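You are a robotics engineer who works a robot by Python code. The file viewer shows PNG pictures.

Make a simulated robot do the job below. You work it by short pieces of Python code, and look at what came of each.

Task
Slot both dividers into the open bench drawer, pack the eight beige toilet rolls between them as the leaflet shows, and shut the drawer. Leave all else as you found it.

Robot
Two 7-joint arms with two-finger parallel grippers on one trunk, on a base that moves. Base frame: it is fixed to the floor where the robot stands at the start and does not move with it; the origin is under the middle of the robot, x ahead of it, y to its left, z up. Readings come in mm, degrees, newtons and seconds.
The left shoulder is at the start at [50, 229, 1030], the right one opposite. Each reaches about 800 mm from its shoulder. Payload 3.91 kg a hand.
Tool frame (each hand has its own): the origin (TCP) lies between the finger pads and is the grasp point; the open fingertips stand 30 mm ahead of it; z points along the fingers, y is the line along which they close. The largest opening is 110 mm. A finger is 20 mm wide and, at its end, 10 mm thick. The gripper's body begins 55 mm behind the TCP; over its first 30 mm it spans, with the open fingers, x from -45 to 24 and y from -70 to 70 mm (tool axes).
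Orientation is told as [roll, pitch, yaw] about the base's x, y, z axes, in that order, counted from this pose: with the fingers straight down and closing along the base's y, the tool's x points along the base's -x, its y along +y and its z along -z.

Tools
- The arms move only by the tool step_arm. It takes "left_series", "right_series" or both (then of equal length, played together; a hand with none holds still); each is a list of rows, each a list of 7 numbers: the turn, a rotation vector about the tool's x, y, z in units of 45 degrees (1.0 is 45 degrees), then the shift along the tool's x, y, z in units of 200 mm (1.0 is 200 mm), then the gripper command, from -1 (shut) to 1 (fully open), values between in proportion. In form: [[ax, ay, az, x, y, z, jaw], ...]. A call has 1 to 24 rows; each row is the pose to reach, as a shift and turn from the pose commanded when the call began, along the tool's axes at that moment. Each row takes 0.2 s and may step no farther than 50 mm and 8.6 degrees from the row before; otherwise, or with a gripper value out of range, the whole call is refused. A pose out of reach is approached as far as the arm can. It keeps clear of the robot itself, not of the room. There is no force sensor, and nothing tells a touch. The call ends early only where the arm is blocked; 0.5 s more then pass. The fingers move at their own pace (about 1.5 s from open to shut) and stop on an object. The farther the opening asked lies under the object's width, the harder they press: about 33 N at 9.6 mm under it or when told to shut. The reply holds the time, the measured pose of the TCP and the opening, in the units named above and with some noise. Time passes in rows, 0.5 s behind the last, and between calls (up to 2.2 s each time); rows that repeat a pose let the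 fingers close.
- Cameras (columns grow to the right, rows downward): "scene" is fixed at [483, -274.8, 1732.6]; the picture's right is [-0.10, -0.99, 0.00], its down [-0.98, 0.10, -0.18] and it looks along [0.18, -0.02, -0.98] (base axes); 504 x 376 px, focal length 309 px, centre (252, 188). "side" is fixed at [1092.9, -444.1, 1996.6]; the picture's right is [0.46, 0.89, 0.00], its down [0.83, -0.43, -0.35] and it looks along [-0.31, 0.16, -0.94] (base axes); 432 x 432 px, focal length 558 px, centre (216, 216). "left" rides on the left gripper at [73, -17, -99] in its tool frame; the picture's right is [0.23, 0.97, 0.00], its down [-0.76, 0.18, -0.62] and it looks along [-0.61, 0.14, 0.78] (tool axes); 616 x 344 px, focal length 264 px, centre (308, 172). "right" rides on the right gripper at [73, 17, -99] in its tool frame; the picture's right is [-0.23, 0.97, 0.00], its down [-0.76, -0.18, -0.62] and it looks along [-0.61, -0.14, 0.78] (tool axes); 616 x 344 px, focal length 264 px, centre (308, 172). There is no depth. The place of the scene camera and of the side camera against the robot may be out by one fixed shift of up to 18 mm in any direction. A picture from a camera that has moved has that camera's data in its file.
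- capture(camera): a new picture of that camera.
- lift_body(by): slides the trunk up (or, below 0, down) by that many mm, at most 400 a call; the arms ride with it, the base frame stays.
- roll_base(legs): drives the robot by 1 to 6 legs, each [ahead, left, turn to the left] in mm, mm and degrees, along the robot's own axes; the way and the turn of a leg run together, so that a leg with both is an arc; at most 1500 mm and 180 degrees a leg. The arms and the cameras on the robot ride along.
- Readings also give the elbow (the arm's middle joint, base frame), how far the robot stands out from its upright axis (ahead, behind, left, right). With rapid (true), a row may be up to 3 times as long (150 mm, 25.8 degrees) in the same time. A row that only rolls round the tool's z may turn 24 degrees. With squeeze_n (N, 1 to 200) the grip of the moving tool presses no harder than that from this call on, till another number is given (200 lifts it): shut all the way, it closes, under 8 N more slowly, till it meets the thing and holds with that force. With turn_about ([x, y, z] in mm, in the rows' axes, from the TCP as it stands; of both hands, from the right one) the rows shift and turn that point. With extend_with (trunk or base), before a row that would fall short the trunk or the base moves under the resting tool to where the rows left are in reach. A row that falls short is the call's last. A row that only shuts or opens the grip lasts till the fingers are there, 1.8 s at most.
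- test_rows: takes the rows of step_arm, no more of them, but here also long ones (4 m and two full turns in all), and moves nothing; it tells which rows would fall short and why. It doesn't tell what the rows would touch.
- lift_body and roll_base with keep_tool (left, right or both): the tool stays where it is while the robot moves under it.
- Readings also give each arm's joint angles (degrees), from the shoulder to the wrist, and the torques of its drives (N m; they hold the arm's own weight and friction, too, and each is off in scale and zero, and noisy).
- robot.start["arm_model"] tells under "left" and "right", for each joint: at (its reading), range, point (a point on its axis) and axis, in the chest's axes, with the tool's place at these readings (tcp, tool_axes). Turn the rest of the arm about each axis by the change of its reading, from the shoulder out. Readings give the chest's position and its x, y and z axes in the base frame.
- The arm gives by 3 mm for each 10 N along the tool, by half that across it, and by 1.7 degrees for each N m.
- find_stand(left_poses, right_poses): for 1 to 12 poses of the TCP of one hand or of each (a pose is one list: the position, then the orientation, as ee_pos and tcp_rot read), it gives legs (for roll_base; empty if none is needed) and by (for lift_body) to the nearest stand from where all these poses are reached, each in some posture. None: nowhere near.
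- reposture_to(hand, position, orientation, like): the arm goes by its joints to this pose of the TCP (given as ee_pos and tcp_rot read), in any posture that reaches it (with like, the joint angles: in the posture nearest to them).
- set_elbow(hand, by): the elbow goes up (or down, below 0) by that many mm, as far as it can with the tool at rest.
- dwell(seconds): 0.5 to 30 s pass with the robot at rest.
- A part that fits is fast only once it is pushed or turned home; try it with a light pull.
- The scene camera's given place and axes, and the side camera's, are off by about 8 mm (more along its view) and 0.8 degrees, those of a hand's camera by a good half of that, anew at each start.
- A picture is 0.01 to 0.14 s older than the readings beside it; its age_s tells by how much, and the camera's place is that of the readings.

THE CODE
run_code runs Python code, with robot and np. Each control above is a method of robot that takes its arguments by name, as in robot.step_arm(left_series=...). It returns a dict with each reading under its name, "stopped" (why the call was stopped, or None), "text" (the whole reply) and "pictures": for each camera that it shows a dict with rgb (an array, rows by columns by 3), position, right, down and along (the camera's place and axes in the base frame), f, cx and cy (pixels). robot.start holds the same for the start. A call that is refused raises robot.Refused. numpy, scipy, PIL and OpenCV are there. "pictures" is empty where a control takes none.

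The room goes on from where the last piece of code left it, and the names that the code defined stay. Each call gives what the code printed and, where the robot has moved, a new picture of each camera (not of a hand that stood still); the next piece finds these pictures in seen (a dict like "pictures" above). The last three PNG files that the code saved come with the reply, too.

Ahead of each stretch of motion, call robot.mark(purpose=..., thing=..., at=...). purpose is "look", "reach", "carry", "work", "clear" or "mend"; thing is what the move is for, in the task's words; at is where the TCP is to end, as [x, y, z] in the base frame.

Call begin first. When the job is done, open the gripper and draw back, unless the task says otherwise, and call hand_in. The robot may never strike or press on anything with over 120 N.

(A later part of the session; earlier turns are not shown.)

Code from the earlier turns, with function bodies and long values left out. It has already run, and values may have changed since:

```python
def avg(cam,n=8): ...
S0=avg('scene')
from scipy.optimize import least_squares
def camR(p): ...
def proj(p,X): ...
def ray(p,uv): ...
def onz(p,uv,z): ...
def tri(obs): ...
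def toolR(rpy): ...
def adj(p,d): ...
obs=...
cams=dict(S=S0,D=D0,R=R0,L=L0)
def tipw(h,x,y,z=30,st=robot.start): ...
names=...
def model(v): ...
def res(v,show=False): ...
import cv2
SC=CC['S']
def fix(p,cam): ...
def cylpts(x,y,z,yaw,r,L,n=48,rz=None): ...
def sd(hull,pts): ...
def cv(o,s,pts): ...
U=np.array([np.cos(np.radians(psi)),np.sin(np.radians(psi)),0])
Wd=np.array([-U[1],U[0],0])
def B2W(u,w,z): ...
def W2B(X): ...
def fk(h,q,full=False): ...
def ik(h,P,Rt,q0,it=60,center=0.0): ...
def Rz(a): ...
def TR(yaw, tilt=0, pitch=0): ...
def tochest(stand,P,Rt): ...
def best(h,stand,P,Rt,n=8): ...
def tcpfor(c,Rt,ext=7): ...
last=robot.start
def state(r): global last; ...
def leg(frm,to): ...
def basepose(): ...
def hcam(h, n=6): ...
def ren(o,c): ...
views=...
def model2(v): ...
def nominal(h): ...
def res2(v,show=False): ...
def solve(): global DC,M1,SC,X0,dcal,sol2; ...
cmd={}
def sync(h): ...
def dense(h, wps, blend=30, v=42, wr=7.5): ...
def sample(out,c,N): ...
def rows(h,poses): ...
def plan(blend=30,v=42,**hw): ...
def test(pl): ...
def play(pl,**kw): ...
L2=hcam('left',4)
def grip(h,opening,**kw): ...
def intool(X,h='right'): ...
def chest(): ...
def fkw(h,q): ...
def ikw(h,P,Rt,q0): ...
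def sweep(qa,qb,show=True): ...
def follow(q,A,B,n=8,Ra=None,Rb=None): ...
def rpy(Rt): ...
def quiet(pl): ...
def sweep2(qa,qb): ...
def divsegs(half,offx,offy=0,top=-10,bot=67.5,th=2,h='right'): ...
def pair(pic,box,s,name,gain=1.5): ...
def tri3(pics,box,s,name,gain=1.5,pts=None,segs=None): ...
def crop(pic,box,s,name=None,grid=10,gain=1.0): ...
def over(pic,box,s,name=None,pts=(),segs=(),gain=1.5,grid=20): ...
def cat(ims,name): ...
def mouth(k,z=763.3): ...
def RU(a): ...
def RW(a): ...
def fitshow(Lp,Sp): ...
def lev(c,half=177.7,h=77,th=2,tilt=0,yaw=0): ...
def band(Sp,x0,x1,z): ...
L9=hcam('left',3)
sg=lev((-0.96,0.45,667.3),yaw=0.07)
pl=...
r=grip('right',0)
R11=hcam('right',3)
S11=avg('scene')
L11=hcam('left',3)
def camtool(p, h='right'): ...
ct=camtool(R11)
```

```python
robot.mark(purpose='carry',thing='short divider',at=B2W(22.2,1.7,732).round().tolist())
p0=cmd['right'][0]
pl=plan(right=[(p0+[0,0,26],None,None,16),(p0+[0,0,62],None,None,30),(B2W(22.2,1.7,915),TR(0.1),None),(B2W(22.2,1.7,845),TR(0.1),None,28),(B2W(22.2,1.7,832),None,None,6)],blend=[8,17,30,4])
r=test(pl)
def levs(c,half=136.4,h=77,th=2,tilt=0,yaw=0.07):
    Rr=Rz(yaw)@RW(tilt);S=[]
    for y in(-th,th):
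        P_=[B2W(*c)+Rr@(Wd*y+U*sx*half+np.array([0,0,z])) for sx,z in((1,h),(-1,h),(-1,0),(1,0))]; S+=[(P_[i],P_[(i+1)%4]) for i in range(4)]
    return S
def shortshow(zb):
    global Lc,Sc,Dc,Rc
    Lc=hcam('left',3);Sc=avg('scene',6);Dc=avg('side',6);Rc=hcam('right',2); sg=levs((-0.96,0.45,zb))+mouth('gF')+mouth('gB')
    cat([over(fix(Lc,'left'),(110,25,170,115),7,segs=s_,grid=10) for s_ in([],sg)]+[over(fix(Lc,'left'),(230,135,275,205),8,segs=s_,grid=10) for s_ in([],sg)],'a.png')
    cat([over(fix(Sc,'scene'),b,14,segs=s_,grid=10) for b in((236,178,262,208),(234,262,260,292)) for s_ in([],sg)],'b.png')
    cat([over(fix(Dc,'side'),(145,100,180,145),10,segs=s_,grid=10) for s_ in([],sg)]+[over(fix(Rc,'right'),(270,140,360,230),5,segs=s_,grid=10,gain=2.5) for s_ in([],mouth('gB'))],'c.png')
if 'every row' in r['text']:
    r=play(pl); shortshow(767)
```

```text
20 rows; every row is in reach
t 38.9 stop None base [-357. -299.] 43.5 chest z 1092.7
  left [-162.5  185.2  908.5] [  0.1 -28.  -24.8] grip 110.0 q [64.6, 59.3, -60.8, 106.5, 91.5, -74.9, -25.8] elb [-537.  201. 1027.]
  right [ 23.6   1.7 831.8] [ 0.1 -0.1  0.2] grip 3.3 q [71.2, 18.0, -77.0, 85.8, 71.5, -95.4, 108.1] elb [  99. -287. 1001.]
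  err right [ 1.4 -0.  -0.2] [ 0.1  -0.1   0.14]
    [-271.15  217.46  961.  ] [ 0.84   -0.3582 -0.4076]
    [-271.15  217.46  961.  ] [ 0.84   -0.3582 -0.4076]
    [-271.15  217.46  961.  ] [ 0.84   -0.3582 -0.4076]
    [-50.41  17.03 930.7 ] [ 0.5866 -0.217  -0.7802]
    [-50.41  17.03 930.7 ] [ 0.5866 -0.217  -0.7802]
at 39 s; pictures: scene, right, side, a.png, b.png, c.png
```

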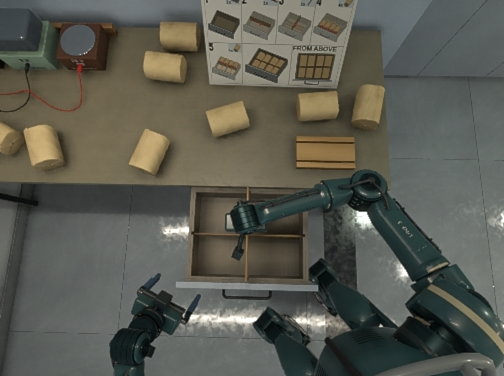

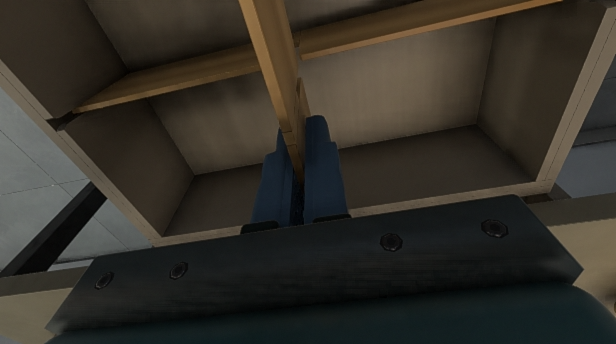

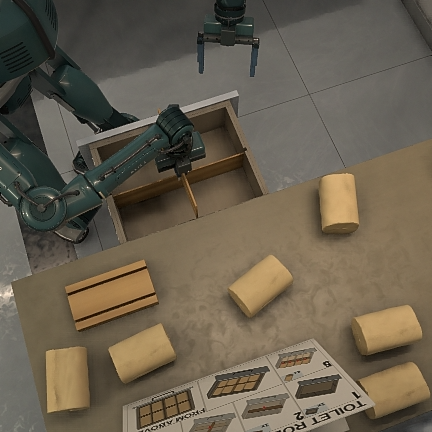

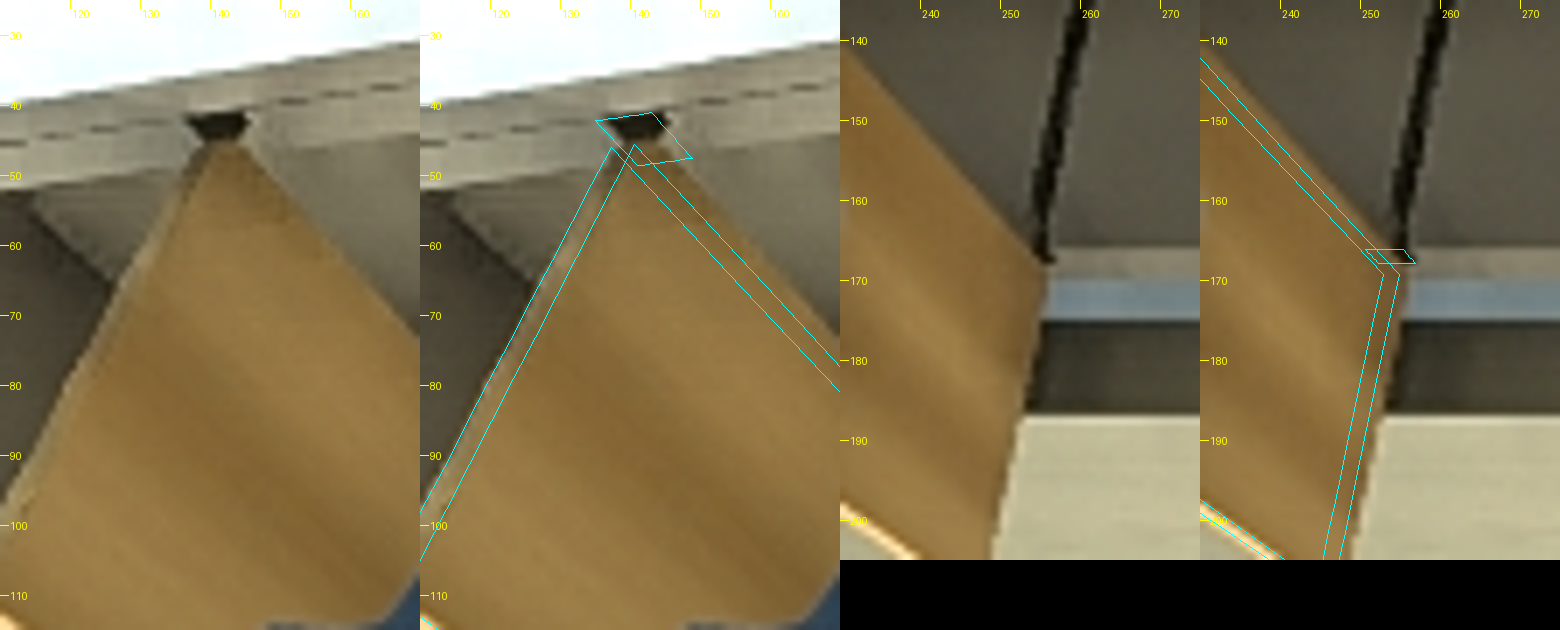

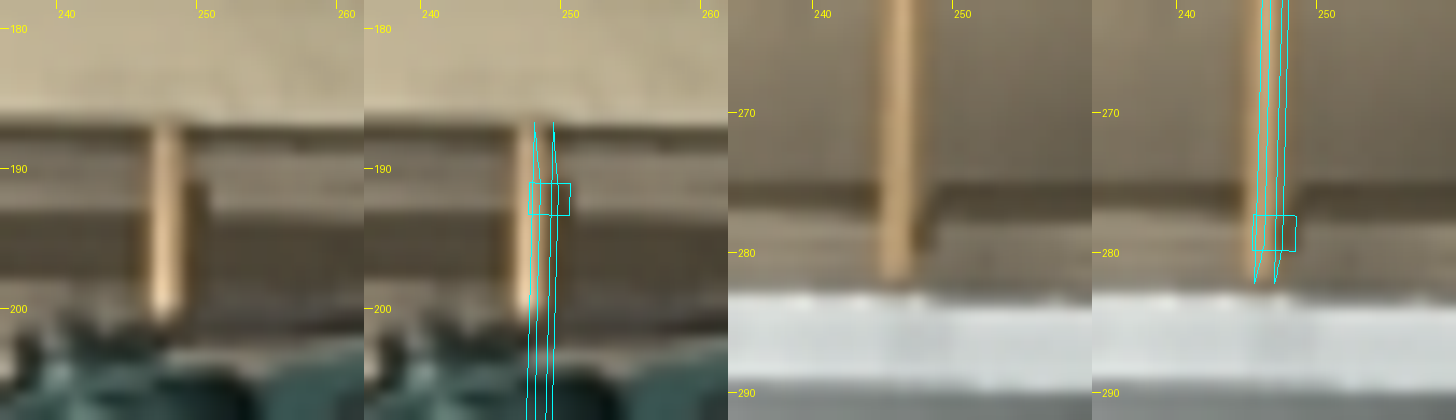

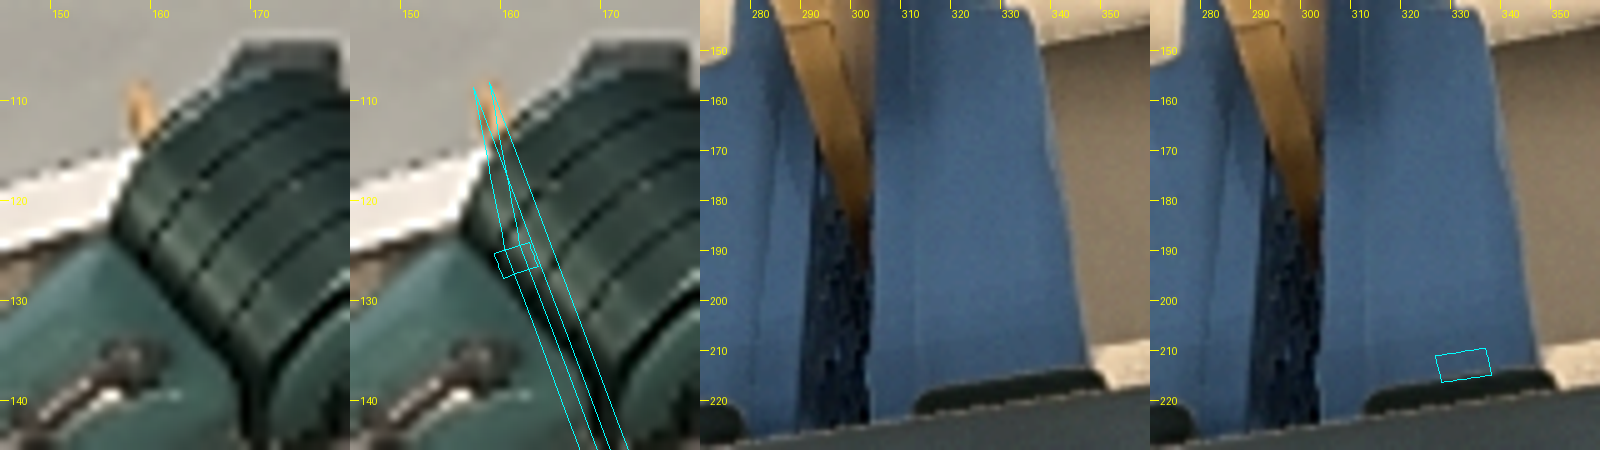

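```python
from scipy.ndimage import map_coordinates
nn=len(names); j=[i for i,v in enumerate(views) if v[1] is L2][0]
LB=adj(fix(L2,'left'),sol2.x[nn+27:].reshape(-1,6)[j-2])
def gray(p): return p['rgb'].astype(np.float32).mean(2)
def shift(pa,pb,box):
    a=gray(pa)[box[1]:box[3],box[0]:box[2]];b=gray(pb)[box[1]:box[3],box[0]:box[2]]
    w=np.eye(2,3,dtype=np.float32); cv2.findTransformECC(a,b,w,cv2.MOTION_TRANSLATION); return w[:,2].round(2)
print(shift(L2,Lc,(300,5,370,45)),shift(L2,Lc,(10,35,70,80)),shift(L2,Lc,(330,150,390,190)))
def edgepts(p,A,B,n=20,rad=4,chan=lambda g:(g[...,0]-g[...,2])/(g.sum(-1)+30)):
    g=chan(p['rgb'].astype(float)); A=np.array(A,float);B=np.array(B,float);d=(B-A)/np.linalg.norm(B-A);nrm=np.array([-d[1],d[0]]);out=[]
    for t in np.linspace(0,1,n):
        c=A+(B-A)*t;s=np.arange(-rad,rad+.01,.25);P_=c+np.outer(s,nrm)
        v=map_coordinates(g,[P_[:,1]-.5,P_[:,0]-.5],order=1);gr=np.abs(np.gradient(v));gr=np.clip(gr-gr.max()*.4,0,None)
        out.append(c+nrm*(gr*s).sum()/gr.sum())
    return np.array(out)
over(dict(LB,rgb=Lc['rgb']),(70,20,290,215),7,'a.png',segs=levs((-0.96,0.45,767))+mouth('gF')+mouth('gB'),grid=10)
crop(Lc,(70,20,290,215),7,'b.png',gain=1.5)
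def bandw(Sp,y0,y1,z):
    c=fix(Sp,'scene'); g=Sp['rgb'].astype(float); out=[]
    for y in range(y0,y1):
        x0=int(proj(c,B2W(W2B(onz(c,(248,y),z))[0],0,z))[0]); col=(g[y,x0-4:x0+5,0]-g[y,x0-4:x0+5,2]); col=np.clip(col-np.percentile(col,35),0,None)**2
        out.append(W2B(onz(c,((col*(np.arange(x0-4,x0+5)+.5)).sum()/col.sum(),y+.5),z)))
    return np.mean(out,0).round(1)
print(bandw(Sc,188,199,843),bandw(Sc,262,280,843))
```

```text
[ 0.03 -0.02] [-0.24 -0.24] [-0.13  0.14]
[115.2   3.  843. ] [-106.9    1.6  843. ]
at 39 s; pictures: a.png, b.png
```

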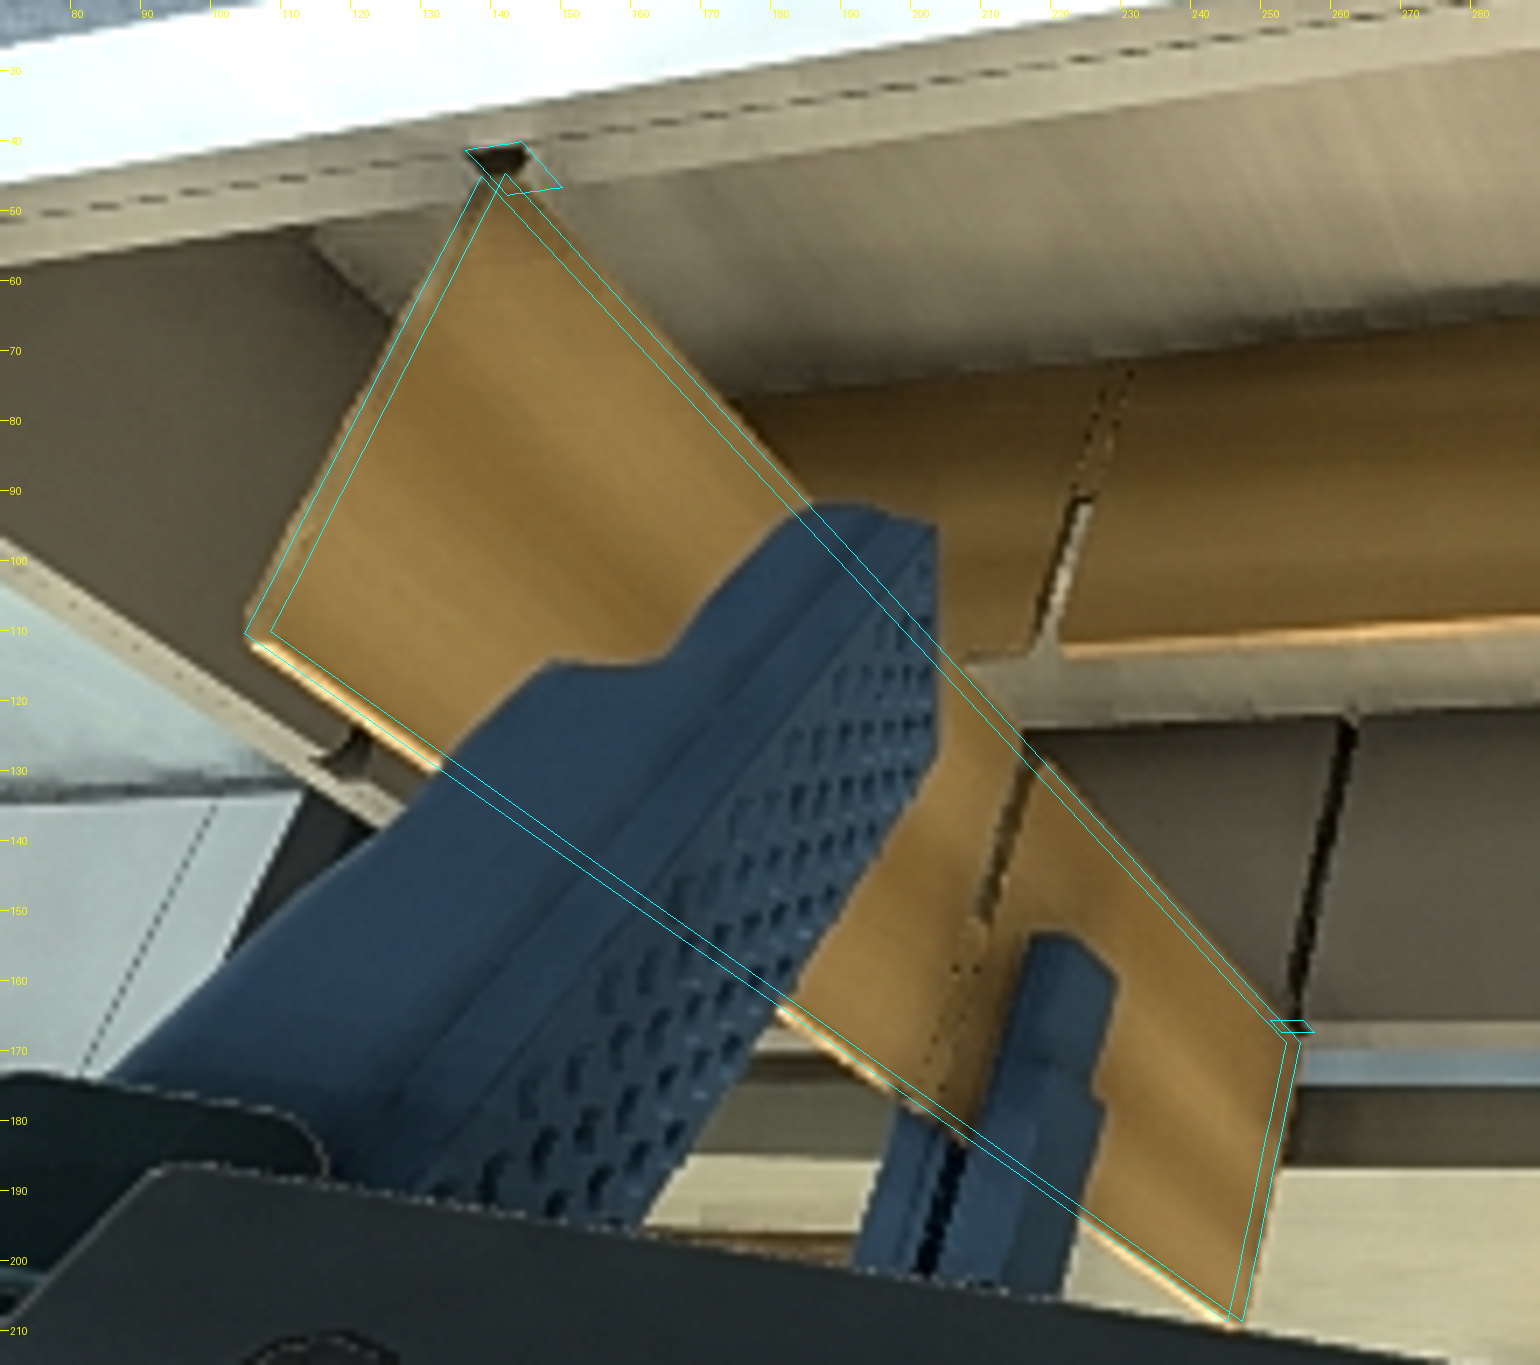

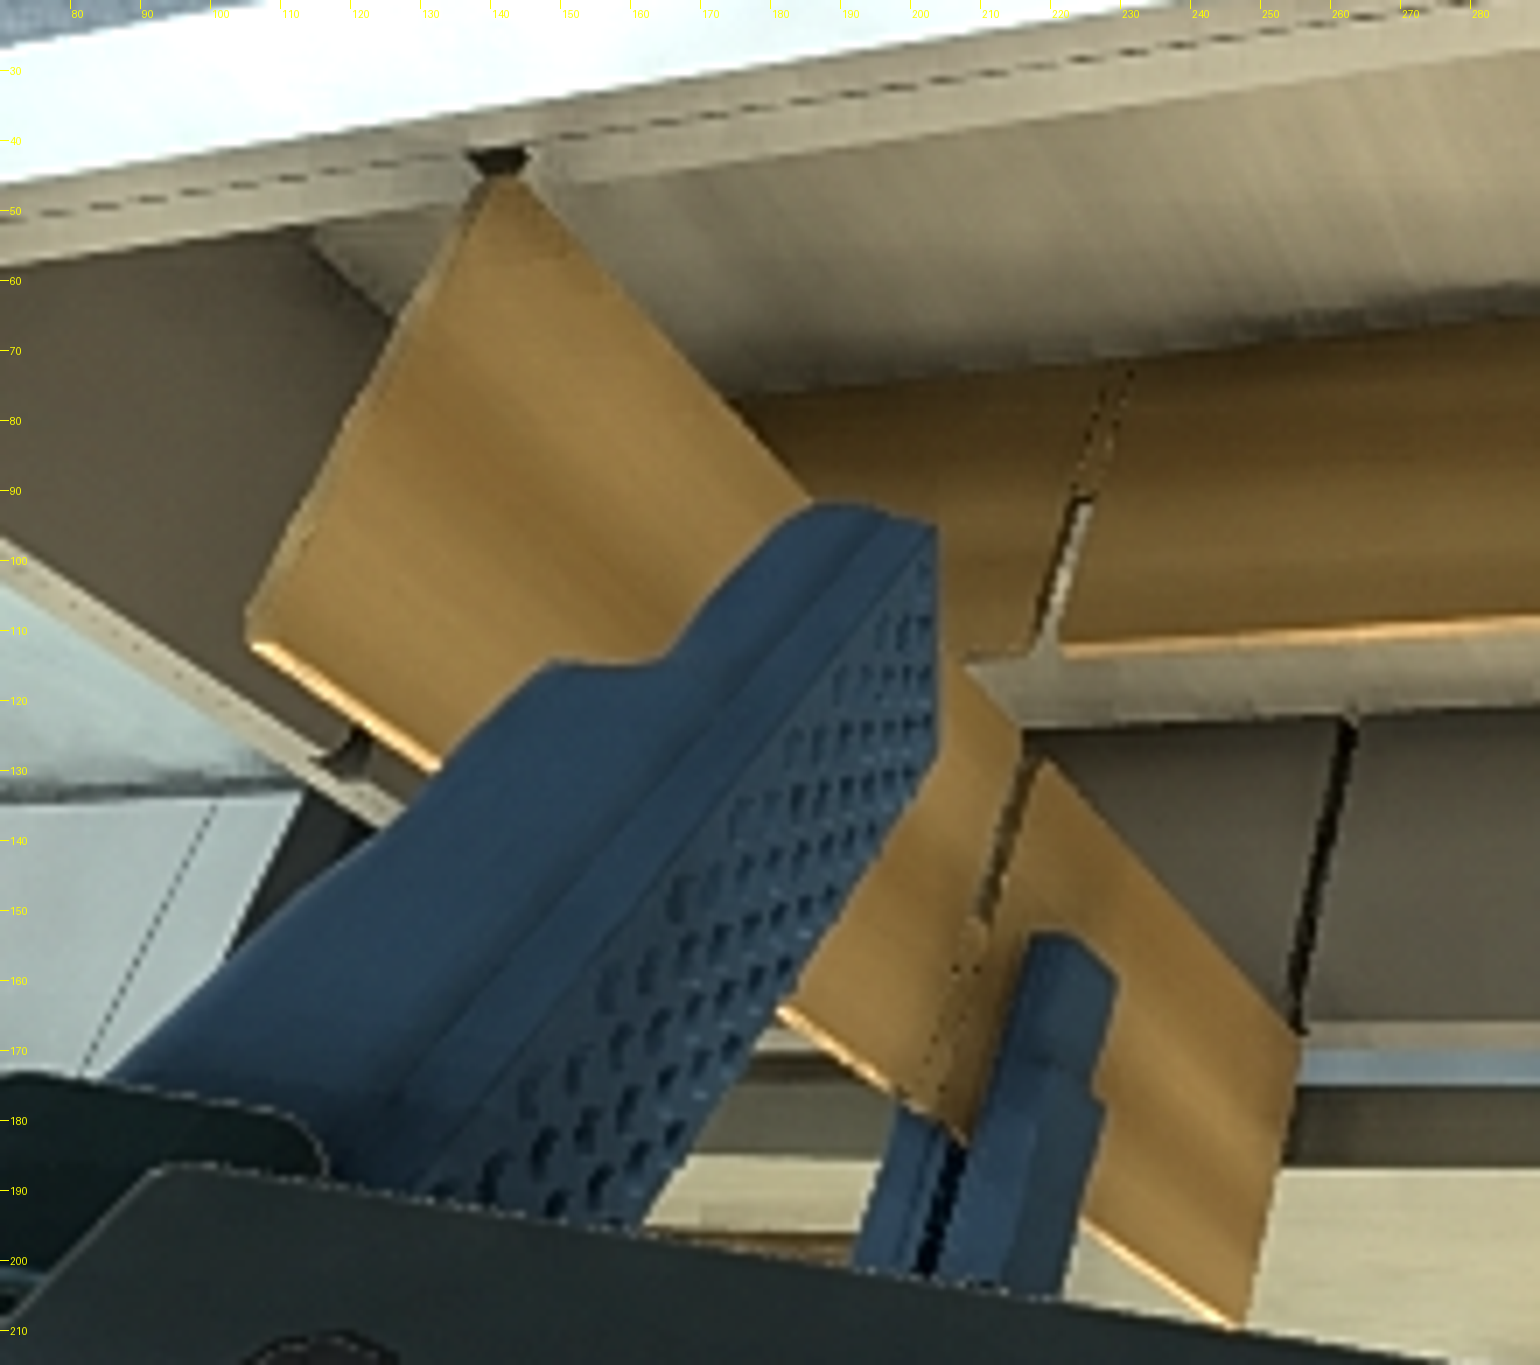

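```python
def fitshort(Lp,Sp,z0):
    def corners(v):
        u,w,z,yaw,tilt,half,h=v; Rr=Rz(yaw)@RW(tilt); f=lambda sx,y,zz: B2W(u,w,z)+Rr@(Wd*y+U*sx*half+np.array([0,0,zz]))
        return f,h
    def lines(v):
        f,h=corners(v); return [(f(-1,-2,0),f(-1,-2,h)),(f(1,2,0),f(1,2,h)),(f(-1,2,0),f(1,2,0)),(f(-1,2,0),f(1,2,0)),(f(-1,-2,h),f(1,-2,h)),(f(-1,-2,h),f(1,-2,h))]
    v0=[-1,1,z0,0.1,0,137,78]; tt=[(.25,.85),(.15,.85),(.04,.13),(.6,.9),(.02,.1),(.77,.92)]; E=[]
    for (A,B),(t0,t1) in zip(lines(v0),tt): E.append(edgepts(Lp,proj(LB,A+(B-A)*t0),proj(LB,A+(B-A)*t1),n=10,rad=3))
    bs=[bandw(Sp,189,199,z0+77),bandw(Sp,262,279,z0+77)]
    def rr(v):
        e=[]
        for (A,B),P_ in zip(lines(v),E):
            a,b=proj(LB,A),proj(LB,B);d=(b-a)/np.linalg.norm(b-a); e+=list(((P_-a)@[-d[1],d[0]])/1.2)
        for b in bs: e.append((v[1]+np.radians(v[3])*b[0]-b[1])/0.6)
        return np.array(e+[(v[5]-137)/.6,(v[6]-78)/1,v[4]/.25])
    s=least_squares(rr,v0); print(s.x.round(2),np.sqrt(np.diag(np.linalg.inv(s.jac.T@s.jac))).round(2),[round(float(s.fun[10*i:10*i+10].mean()*1.2),2) for i in range(6)],s.fun[60:].round(1),bs); return s.x
v=fitshort(Lc,Sc,767)
print([W2B(onz(SC,obs['S'][k],763.3)).round(1) for k in('gF','gB','gL','gR')])
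g=S0['rgb'].astype(float).sum(2)
for y0,y1,x0 in((191,194,249),(277,280,246)):
    col=g[y0:y1,x0-4:x0+5].mean(0); col=np.clip(np.median(col)-col,0,None); xx=(col*(np.arange(x0-4,x0+5)+.5)).sum()/col.sum(); print(xx,W2B(onz(SC,(xx,(y0+y1)/2),763)).round(1))
print('notch in right cam',W2B(onz(fix(Rc,'right'),(299,44),745)).round(1))
cat([over(fix(Rc,'right'),(230,0,370,130),6,segs=s_,grid=10,gain=2.5) for s_ in([],lev((-0.96,0.45,667.3),half=5,h=78,yaw=.07))],'a.png')
```

```text
[ -1.69   2.18 766.93   0.28   0.05 136.74  78.54] [0.66 0.41 0.58 0.17 0.16 0.51 0.5 ] [-0.05, 0.19, -0.25, 0.22, 0.23, -0.28] [-0.4  0.3 -0.4  0.5  0.2] [array([113.5,   3. , 844. ]), array([-105.5,    1.5,  844. ])]
[array([-135.5,    1. ,  763.3]), array([132.5,   0.7, 763.3]), array([ -0.6, 174.9, 763.3]), array([  -0.1, -174.1,  763.3])]
249.194090382387 [132.5   0.8 763. ]
246.8945945945946 [-134.9    0.7  763. ]
notch in right cam [ -9.3   3.  745. ]
at 39 s; pictures: a.png
```

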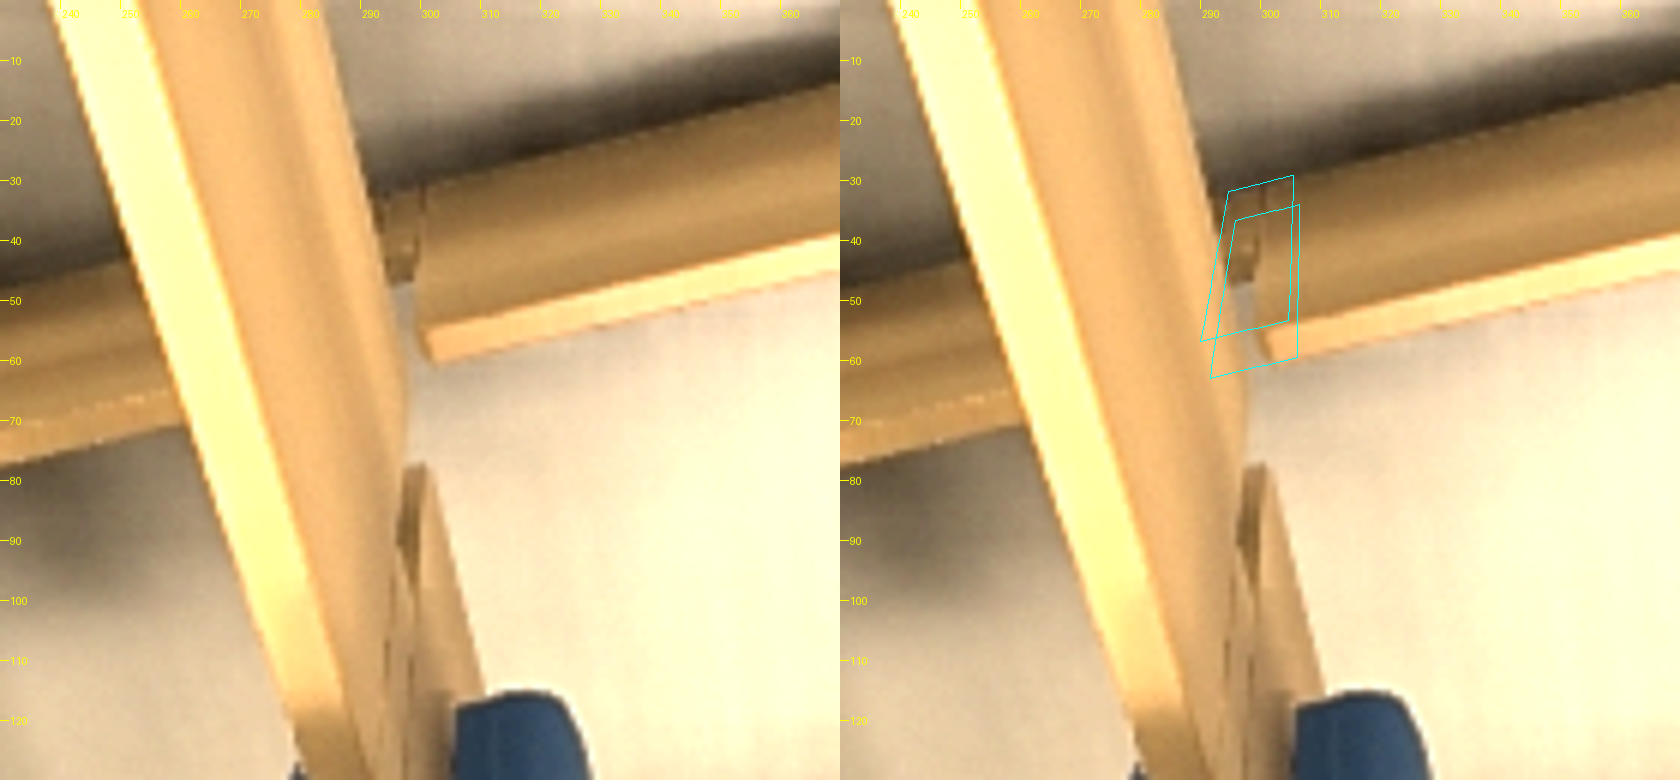

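```python
robot.mark(purpose='work',thing='short divider',at=B2W(22.7,0,732).round().tolist())
r=play(plan(right=[(B2W(22.6,0.0,830.5),TR(-0.15),None,1.5),(B2W(22.6,0.0,825.5),None,None,2.5)],blend=0.3))
shortshow(760.5); v=fitshort(Lc,Sc,760.5)
cat([over(dict(LB,rgb=Lc['rgb']),(120,25,170,75),10,segs=s_,grid=10) for s_ in([],)]+[over(dict(LB,rgb=Lc['rgb']),(230,140,280,190),10,segs=s_,grid=10) for s_ in([],)],'a.png')
```

```text
t 40.3 stop None base [-357. -299.] 43.5 chest z 1092.7
  left [-162.5  185.2  908.6] [  0.1 -28.  -24.8] grip 110.0 q [64.6, 59.3, -60.8, 106.6, 91.5, -74.9, -25.8] elb [-537.  201. 1027.]
  right [ 22.9  -0.3 826.8] [ 0.  -0.1 -0.3] grip 3.3 q [70.6, 18.1, -77.3, 85.8, 71.0, -94.9, 108.6] elb [  97. -291.  996.]
  err right [ 0.3 -0.3  1.3] [-0.   -0.1  -0.11]
    [-271.23  217.35  961.1 ] [ 0.8401 -0.3581 -0.4076]
    [-271.23  217.35  961.1 ] [ 0.8401 -0.3581 -0.4076]
    [-271.23  217.35  961.1 ] [ 0.8401 -0.3581 -0.4076]
    [-51.02  17.86 925.  ] [ 0.5845 -0.2206 -0.7809]
    [-51.02  17.86 925.  ] [ 0.5845 -0.2206 -0.7809]
[ -2.36   1.55 760.95  -0.25   0.11 136.84  78.49] [0.66 0.41 0.59 0.17 0.16 0.51 0.51] [-0.04, 0.12, -0.15, 0.08, 0.23, -0.28] [-0.1  0.  -0.3  0.5  0.4] [array([114.7,   1.1, 837.5]), array([-105.9,    2. ,  837.5])]
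at 40 s; pictures: scene, right, side, b.png, c.png, a.png
```

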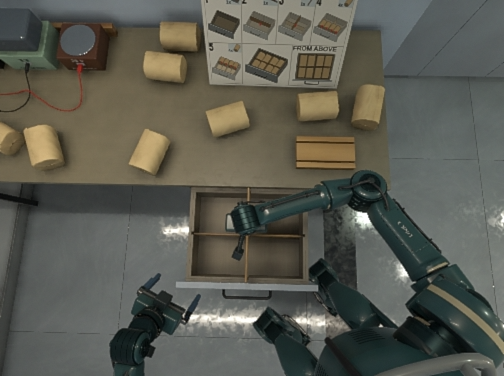

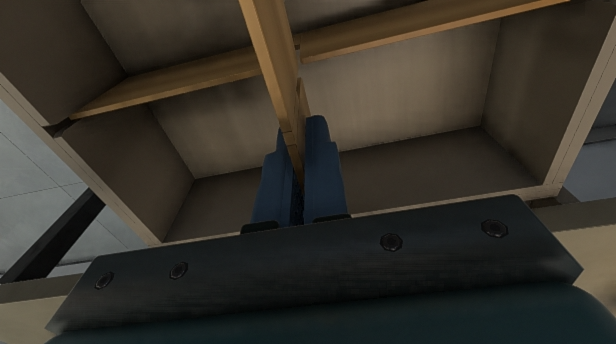

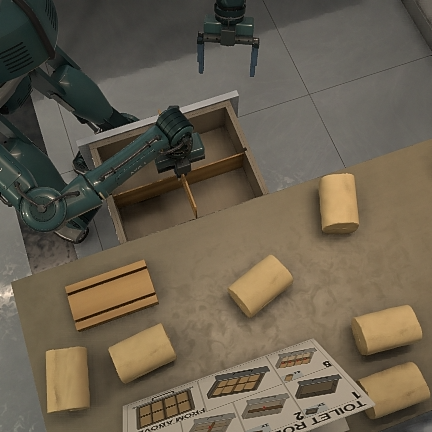

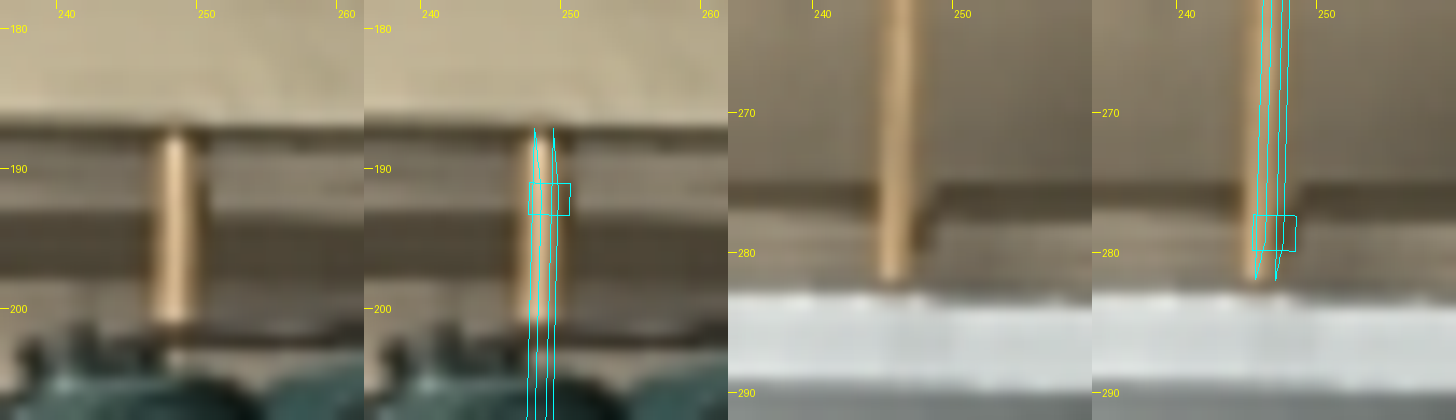

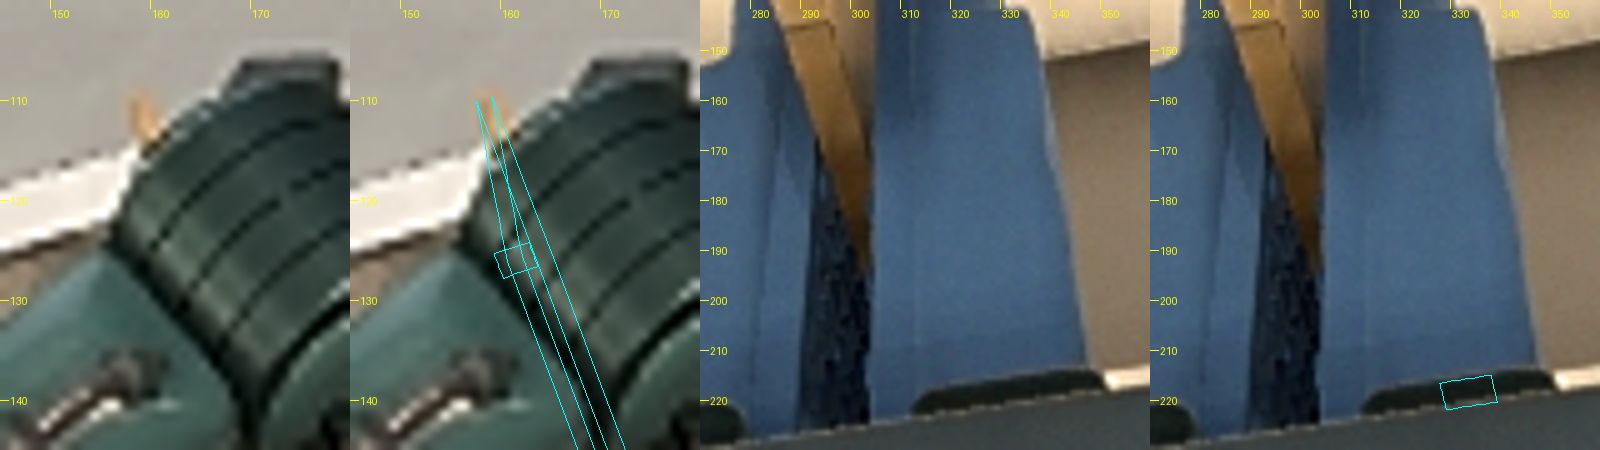

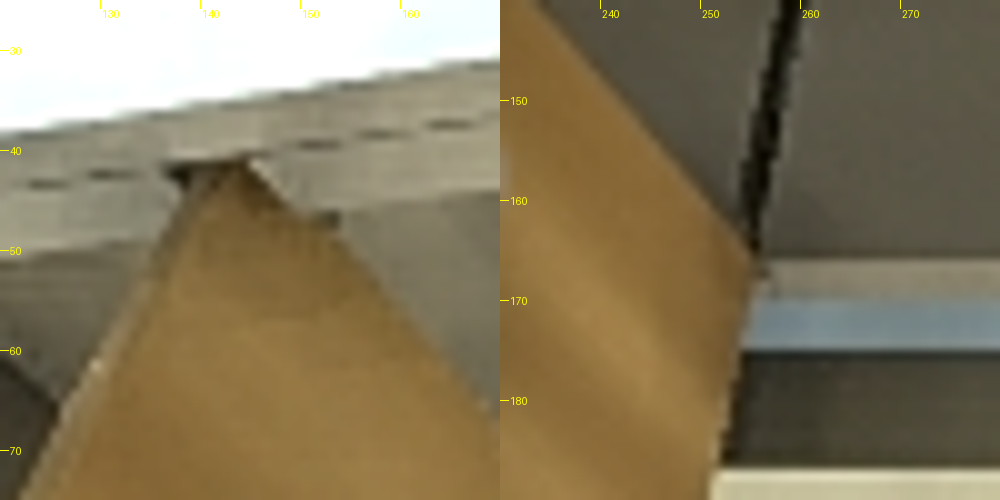

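```python
r=play(plan(right=[(B2W(23.9,-1.0,825),TR(0.0),None,1),(B2W(23.9,-1.0,813),None,None,3)],blend=0.3))
shortshow(748); v=fitshort(Lc,Sc,748)
over(dict(LB,rgb=Lc['rgb']),(70,20,290,215),6,'a.png',segs=levs((-0.96,0.45,748),h=78.5),grid=10)
```

```text
t 42.2 stop None base [-357. -299.] 43.5 chest z 1090.1
  left [-162.6  185.4  908.5] [  0.1 -28.  -24.8] grip 110.0 q [64.9, 59.3, -60.6, 106.6, 91.7, -75.2, -25.6] elb [-537.  200. 1025.]
  right [ 24.7  -0.9 813.1] [ 0.  -0.1 -0.3] grip 3.3 q [70.7, 18.5, -79.1, 85.4, 71.3, -92.9, 108.4] elb [  99. -292.  993.]
  err right [0.8 0.1 0.1] [-0.   -0.1  -0.26]
    [-271.26  217.55  961.  ] [ 0.84   -0.3579 -0.4079]
    [-271.26  217.55  961.  ] [ 0.84   -0.3579 -0.4079]
    [-271.26  217.55  961.  ] [ 0.84   -0.3579 -0.4079]
    [-49.46  16.65 912.6 ] [ 0.5842 -0.2225 -0.7805]
    [-49.46  16.65 912.6 ] [ 0.5842 -0.2225 -0.7805]
[ -0.41   0.46 748.74  -0.15   0.06 136.77  78.32] [0.67 0.41 0.62 0.16 0.17 0.51 0.52] [-0.05, 0.18, -0.07, 0.03, 0.16, -0.2] [-0.2  0.1 -0.4  0.3  0.2] [array([116.9,   0.3, 825. ]), array([-106.8,    0.7,  825. ])]
at 42 s; pictures: scene, right, side, b.png, c.png, a.png
```

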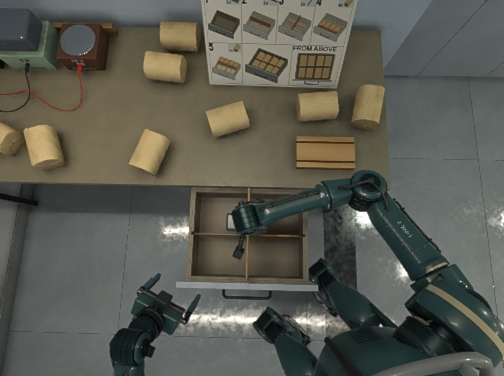

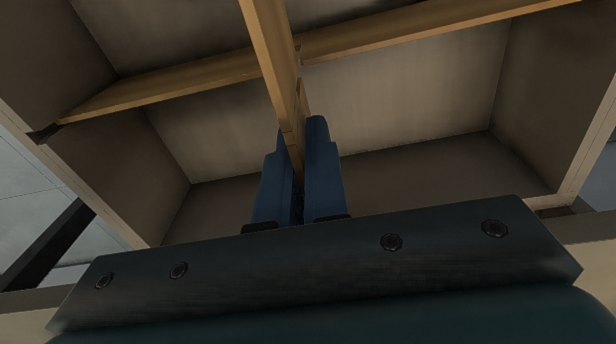

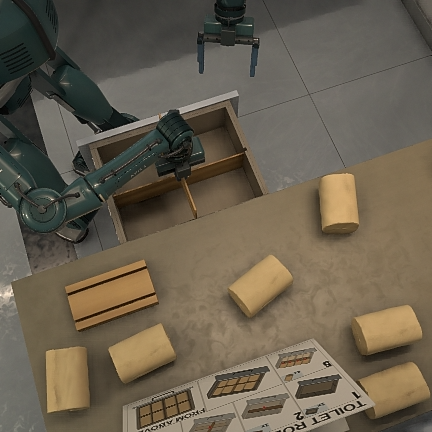

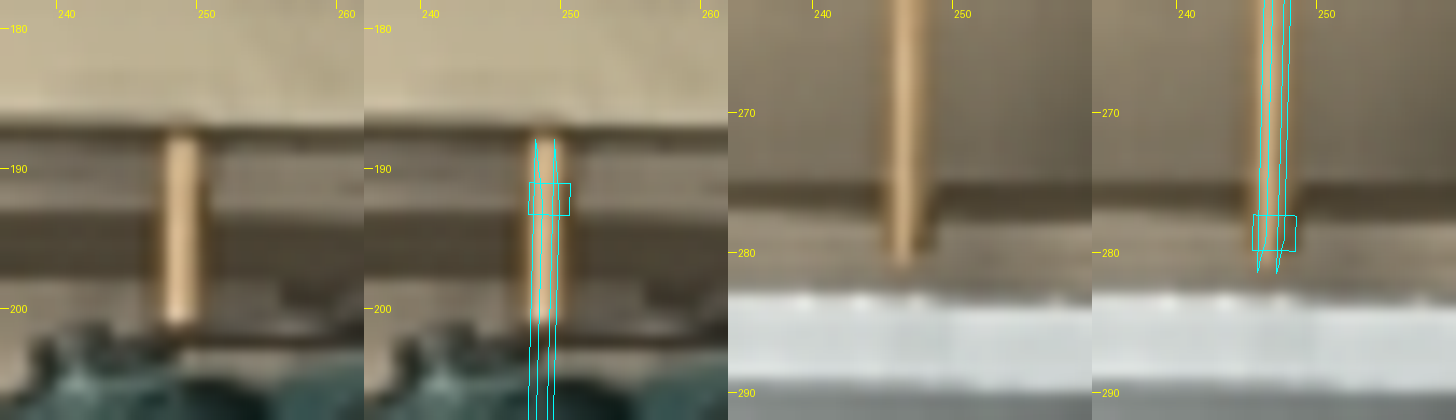

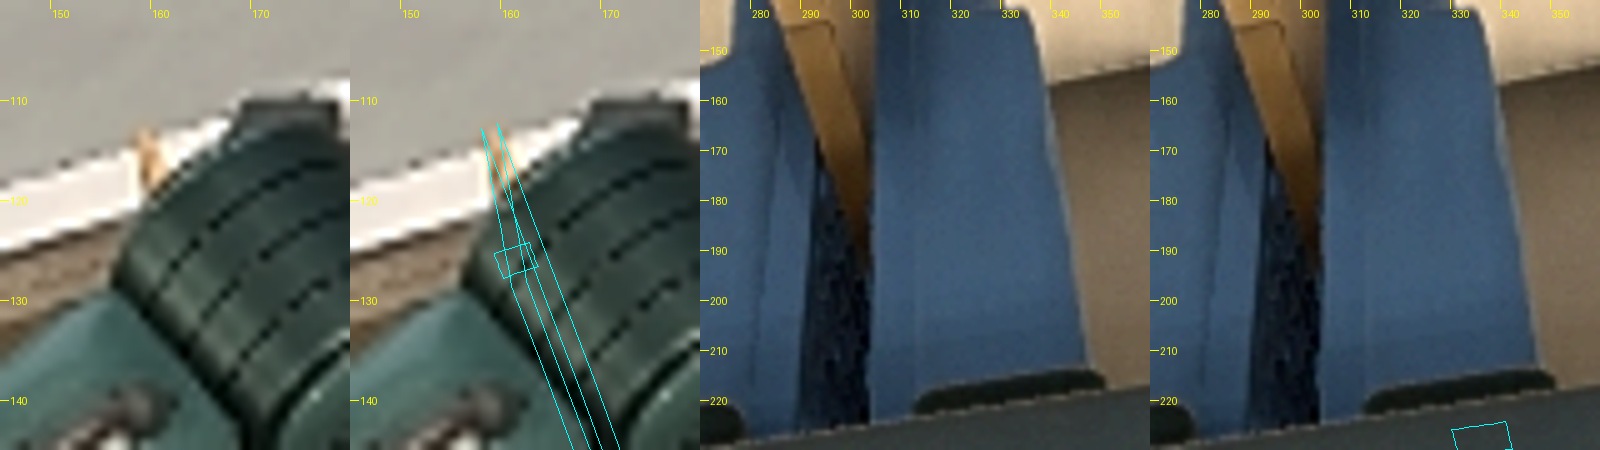

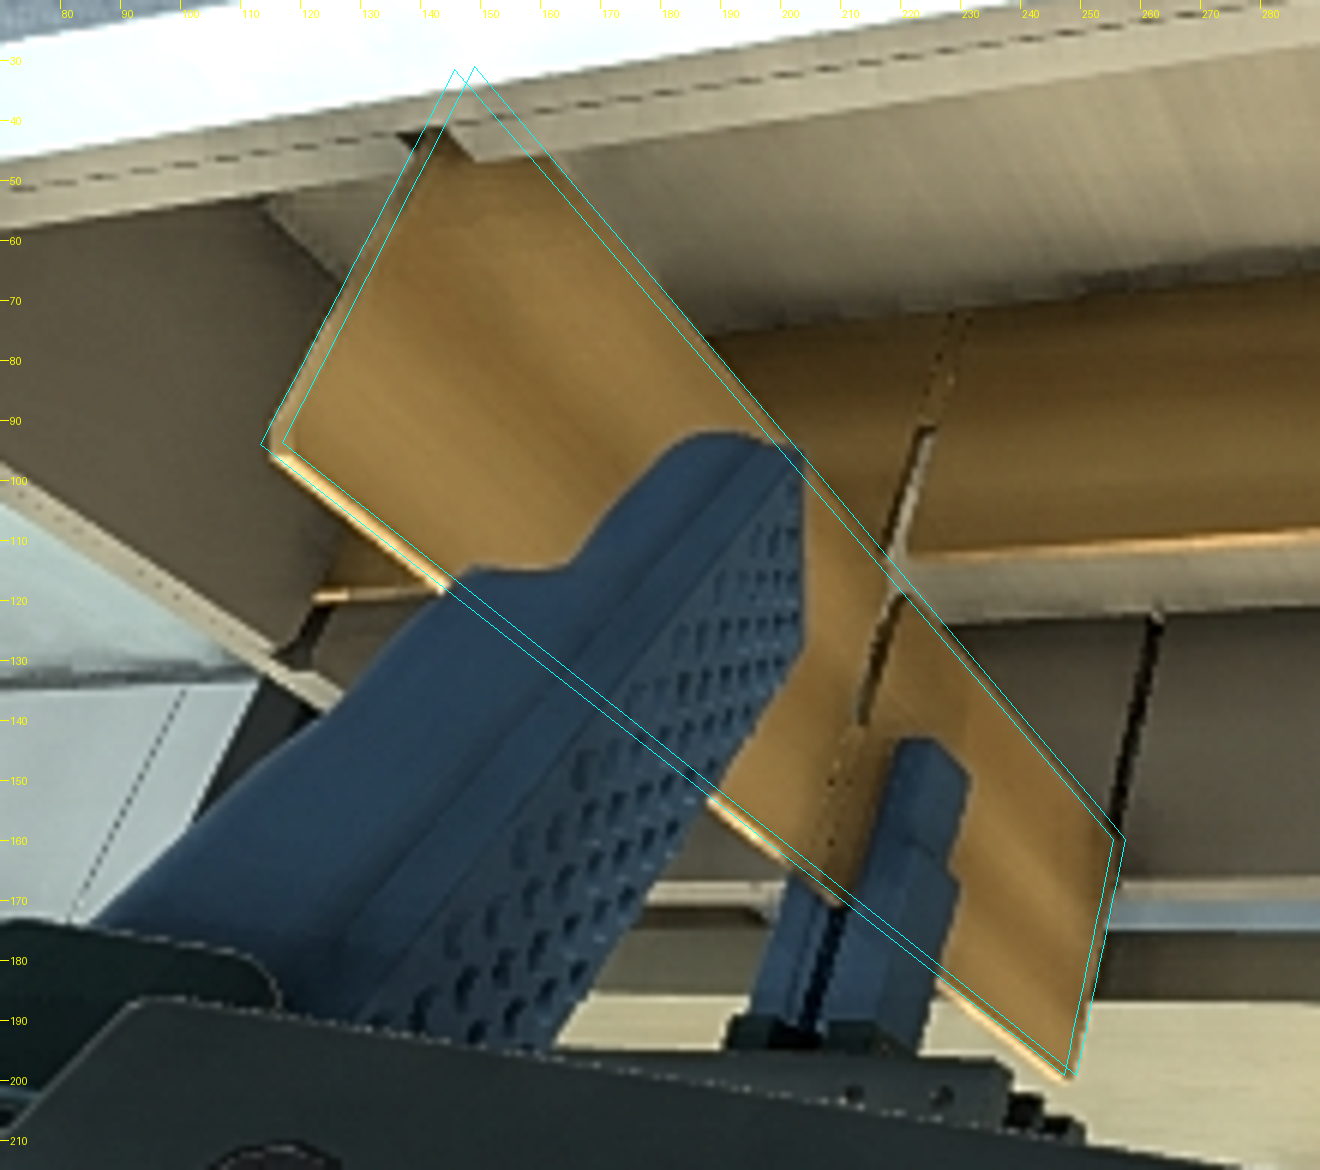

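```python
r=play(plan(right=[(B2W(23.4,-1.2,800),None,None,6),(B2W(23.4,-1.2,745),None,None,11),(B2W(23.4,-1.2,730),None,None,6)],blend=3))
Lc=hcam('left',3);Rc=hcam('right',2)
over(dict(LB,rgb=Lc['rgb']),(90,20,350,175),6,'a.png',segs=levs((-0.96,0.45,667.3),h=78.3),grid=10)
crop(Rc,(150,0,450,240),4,'b.png',gain=2.5); print(last['right_joint torques'])
```

```text
t 44.6 stop None base [-357. -299.] 43.5 chest z 1090.3
  left [-162.5  185.2  908.6] [  0.1 -28.  -24.8] grip 110.0 q [64.9, 59.3, -60.6, 106.6, 91.7, -75.2, -25.7] elb [-537.  200. 1025.]
  right [ 22.4  -0.6 731.1] [ 0.  -0.1 -0.2] grip 3.3 q [63.2, 16.6, -82.3, 78.8, 64.9, -84.8, 105.3] elb [  84. -295.  953.]
  err right [-1.   0.6  1.1] [-0.   -0.1  -0.16]
    [-271.24  217.45  961.  ] [ 0.84   -0.3581 -0.4076]
    [-271.24  217.45  961.  ] [ 0.84   -0.3581 -0.4076]
    [-271.24  217.45  961.  ] [ 0.84   -0.3581 -0.4076]
    [-50.25  17.36 828.4 ] [ 0.5851 -0.2196 -0.7807]
    [-50.25  17.36 828.4 ] [ 0.5851 -0.2196 -0.7807]
[13.11, -0.58, 5.43, 2.18, 0.08, 0.02, 0.04]
at 45 s; pictures: scene, right, side, a.png, b.png
```

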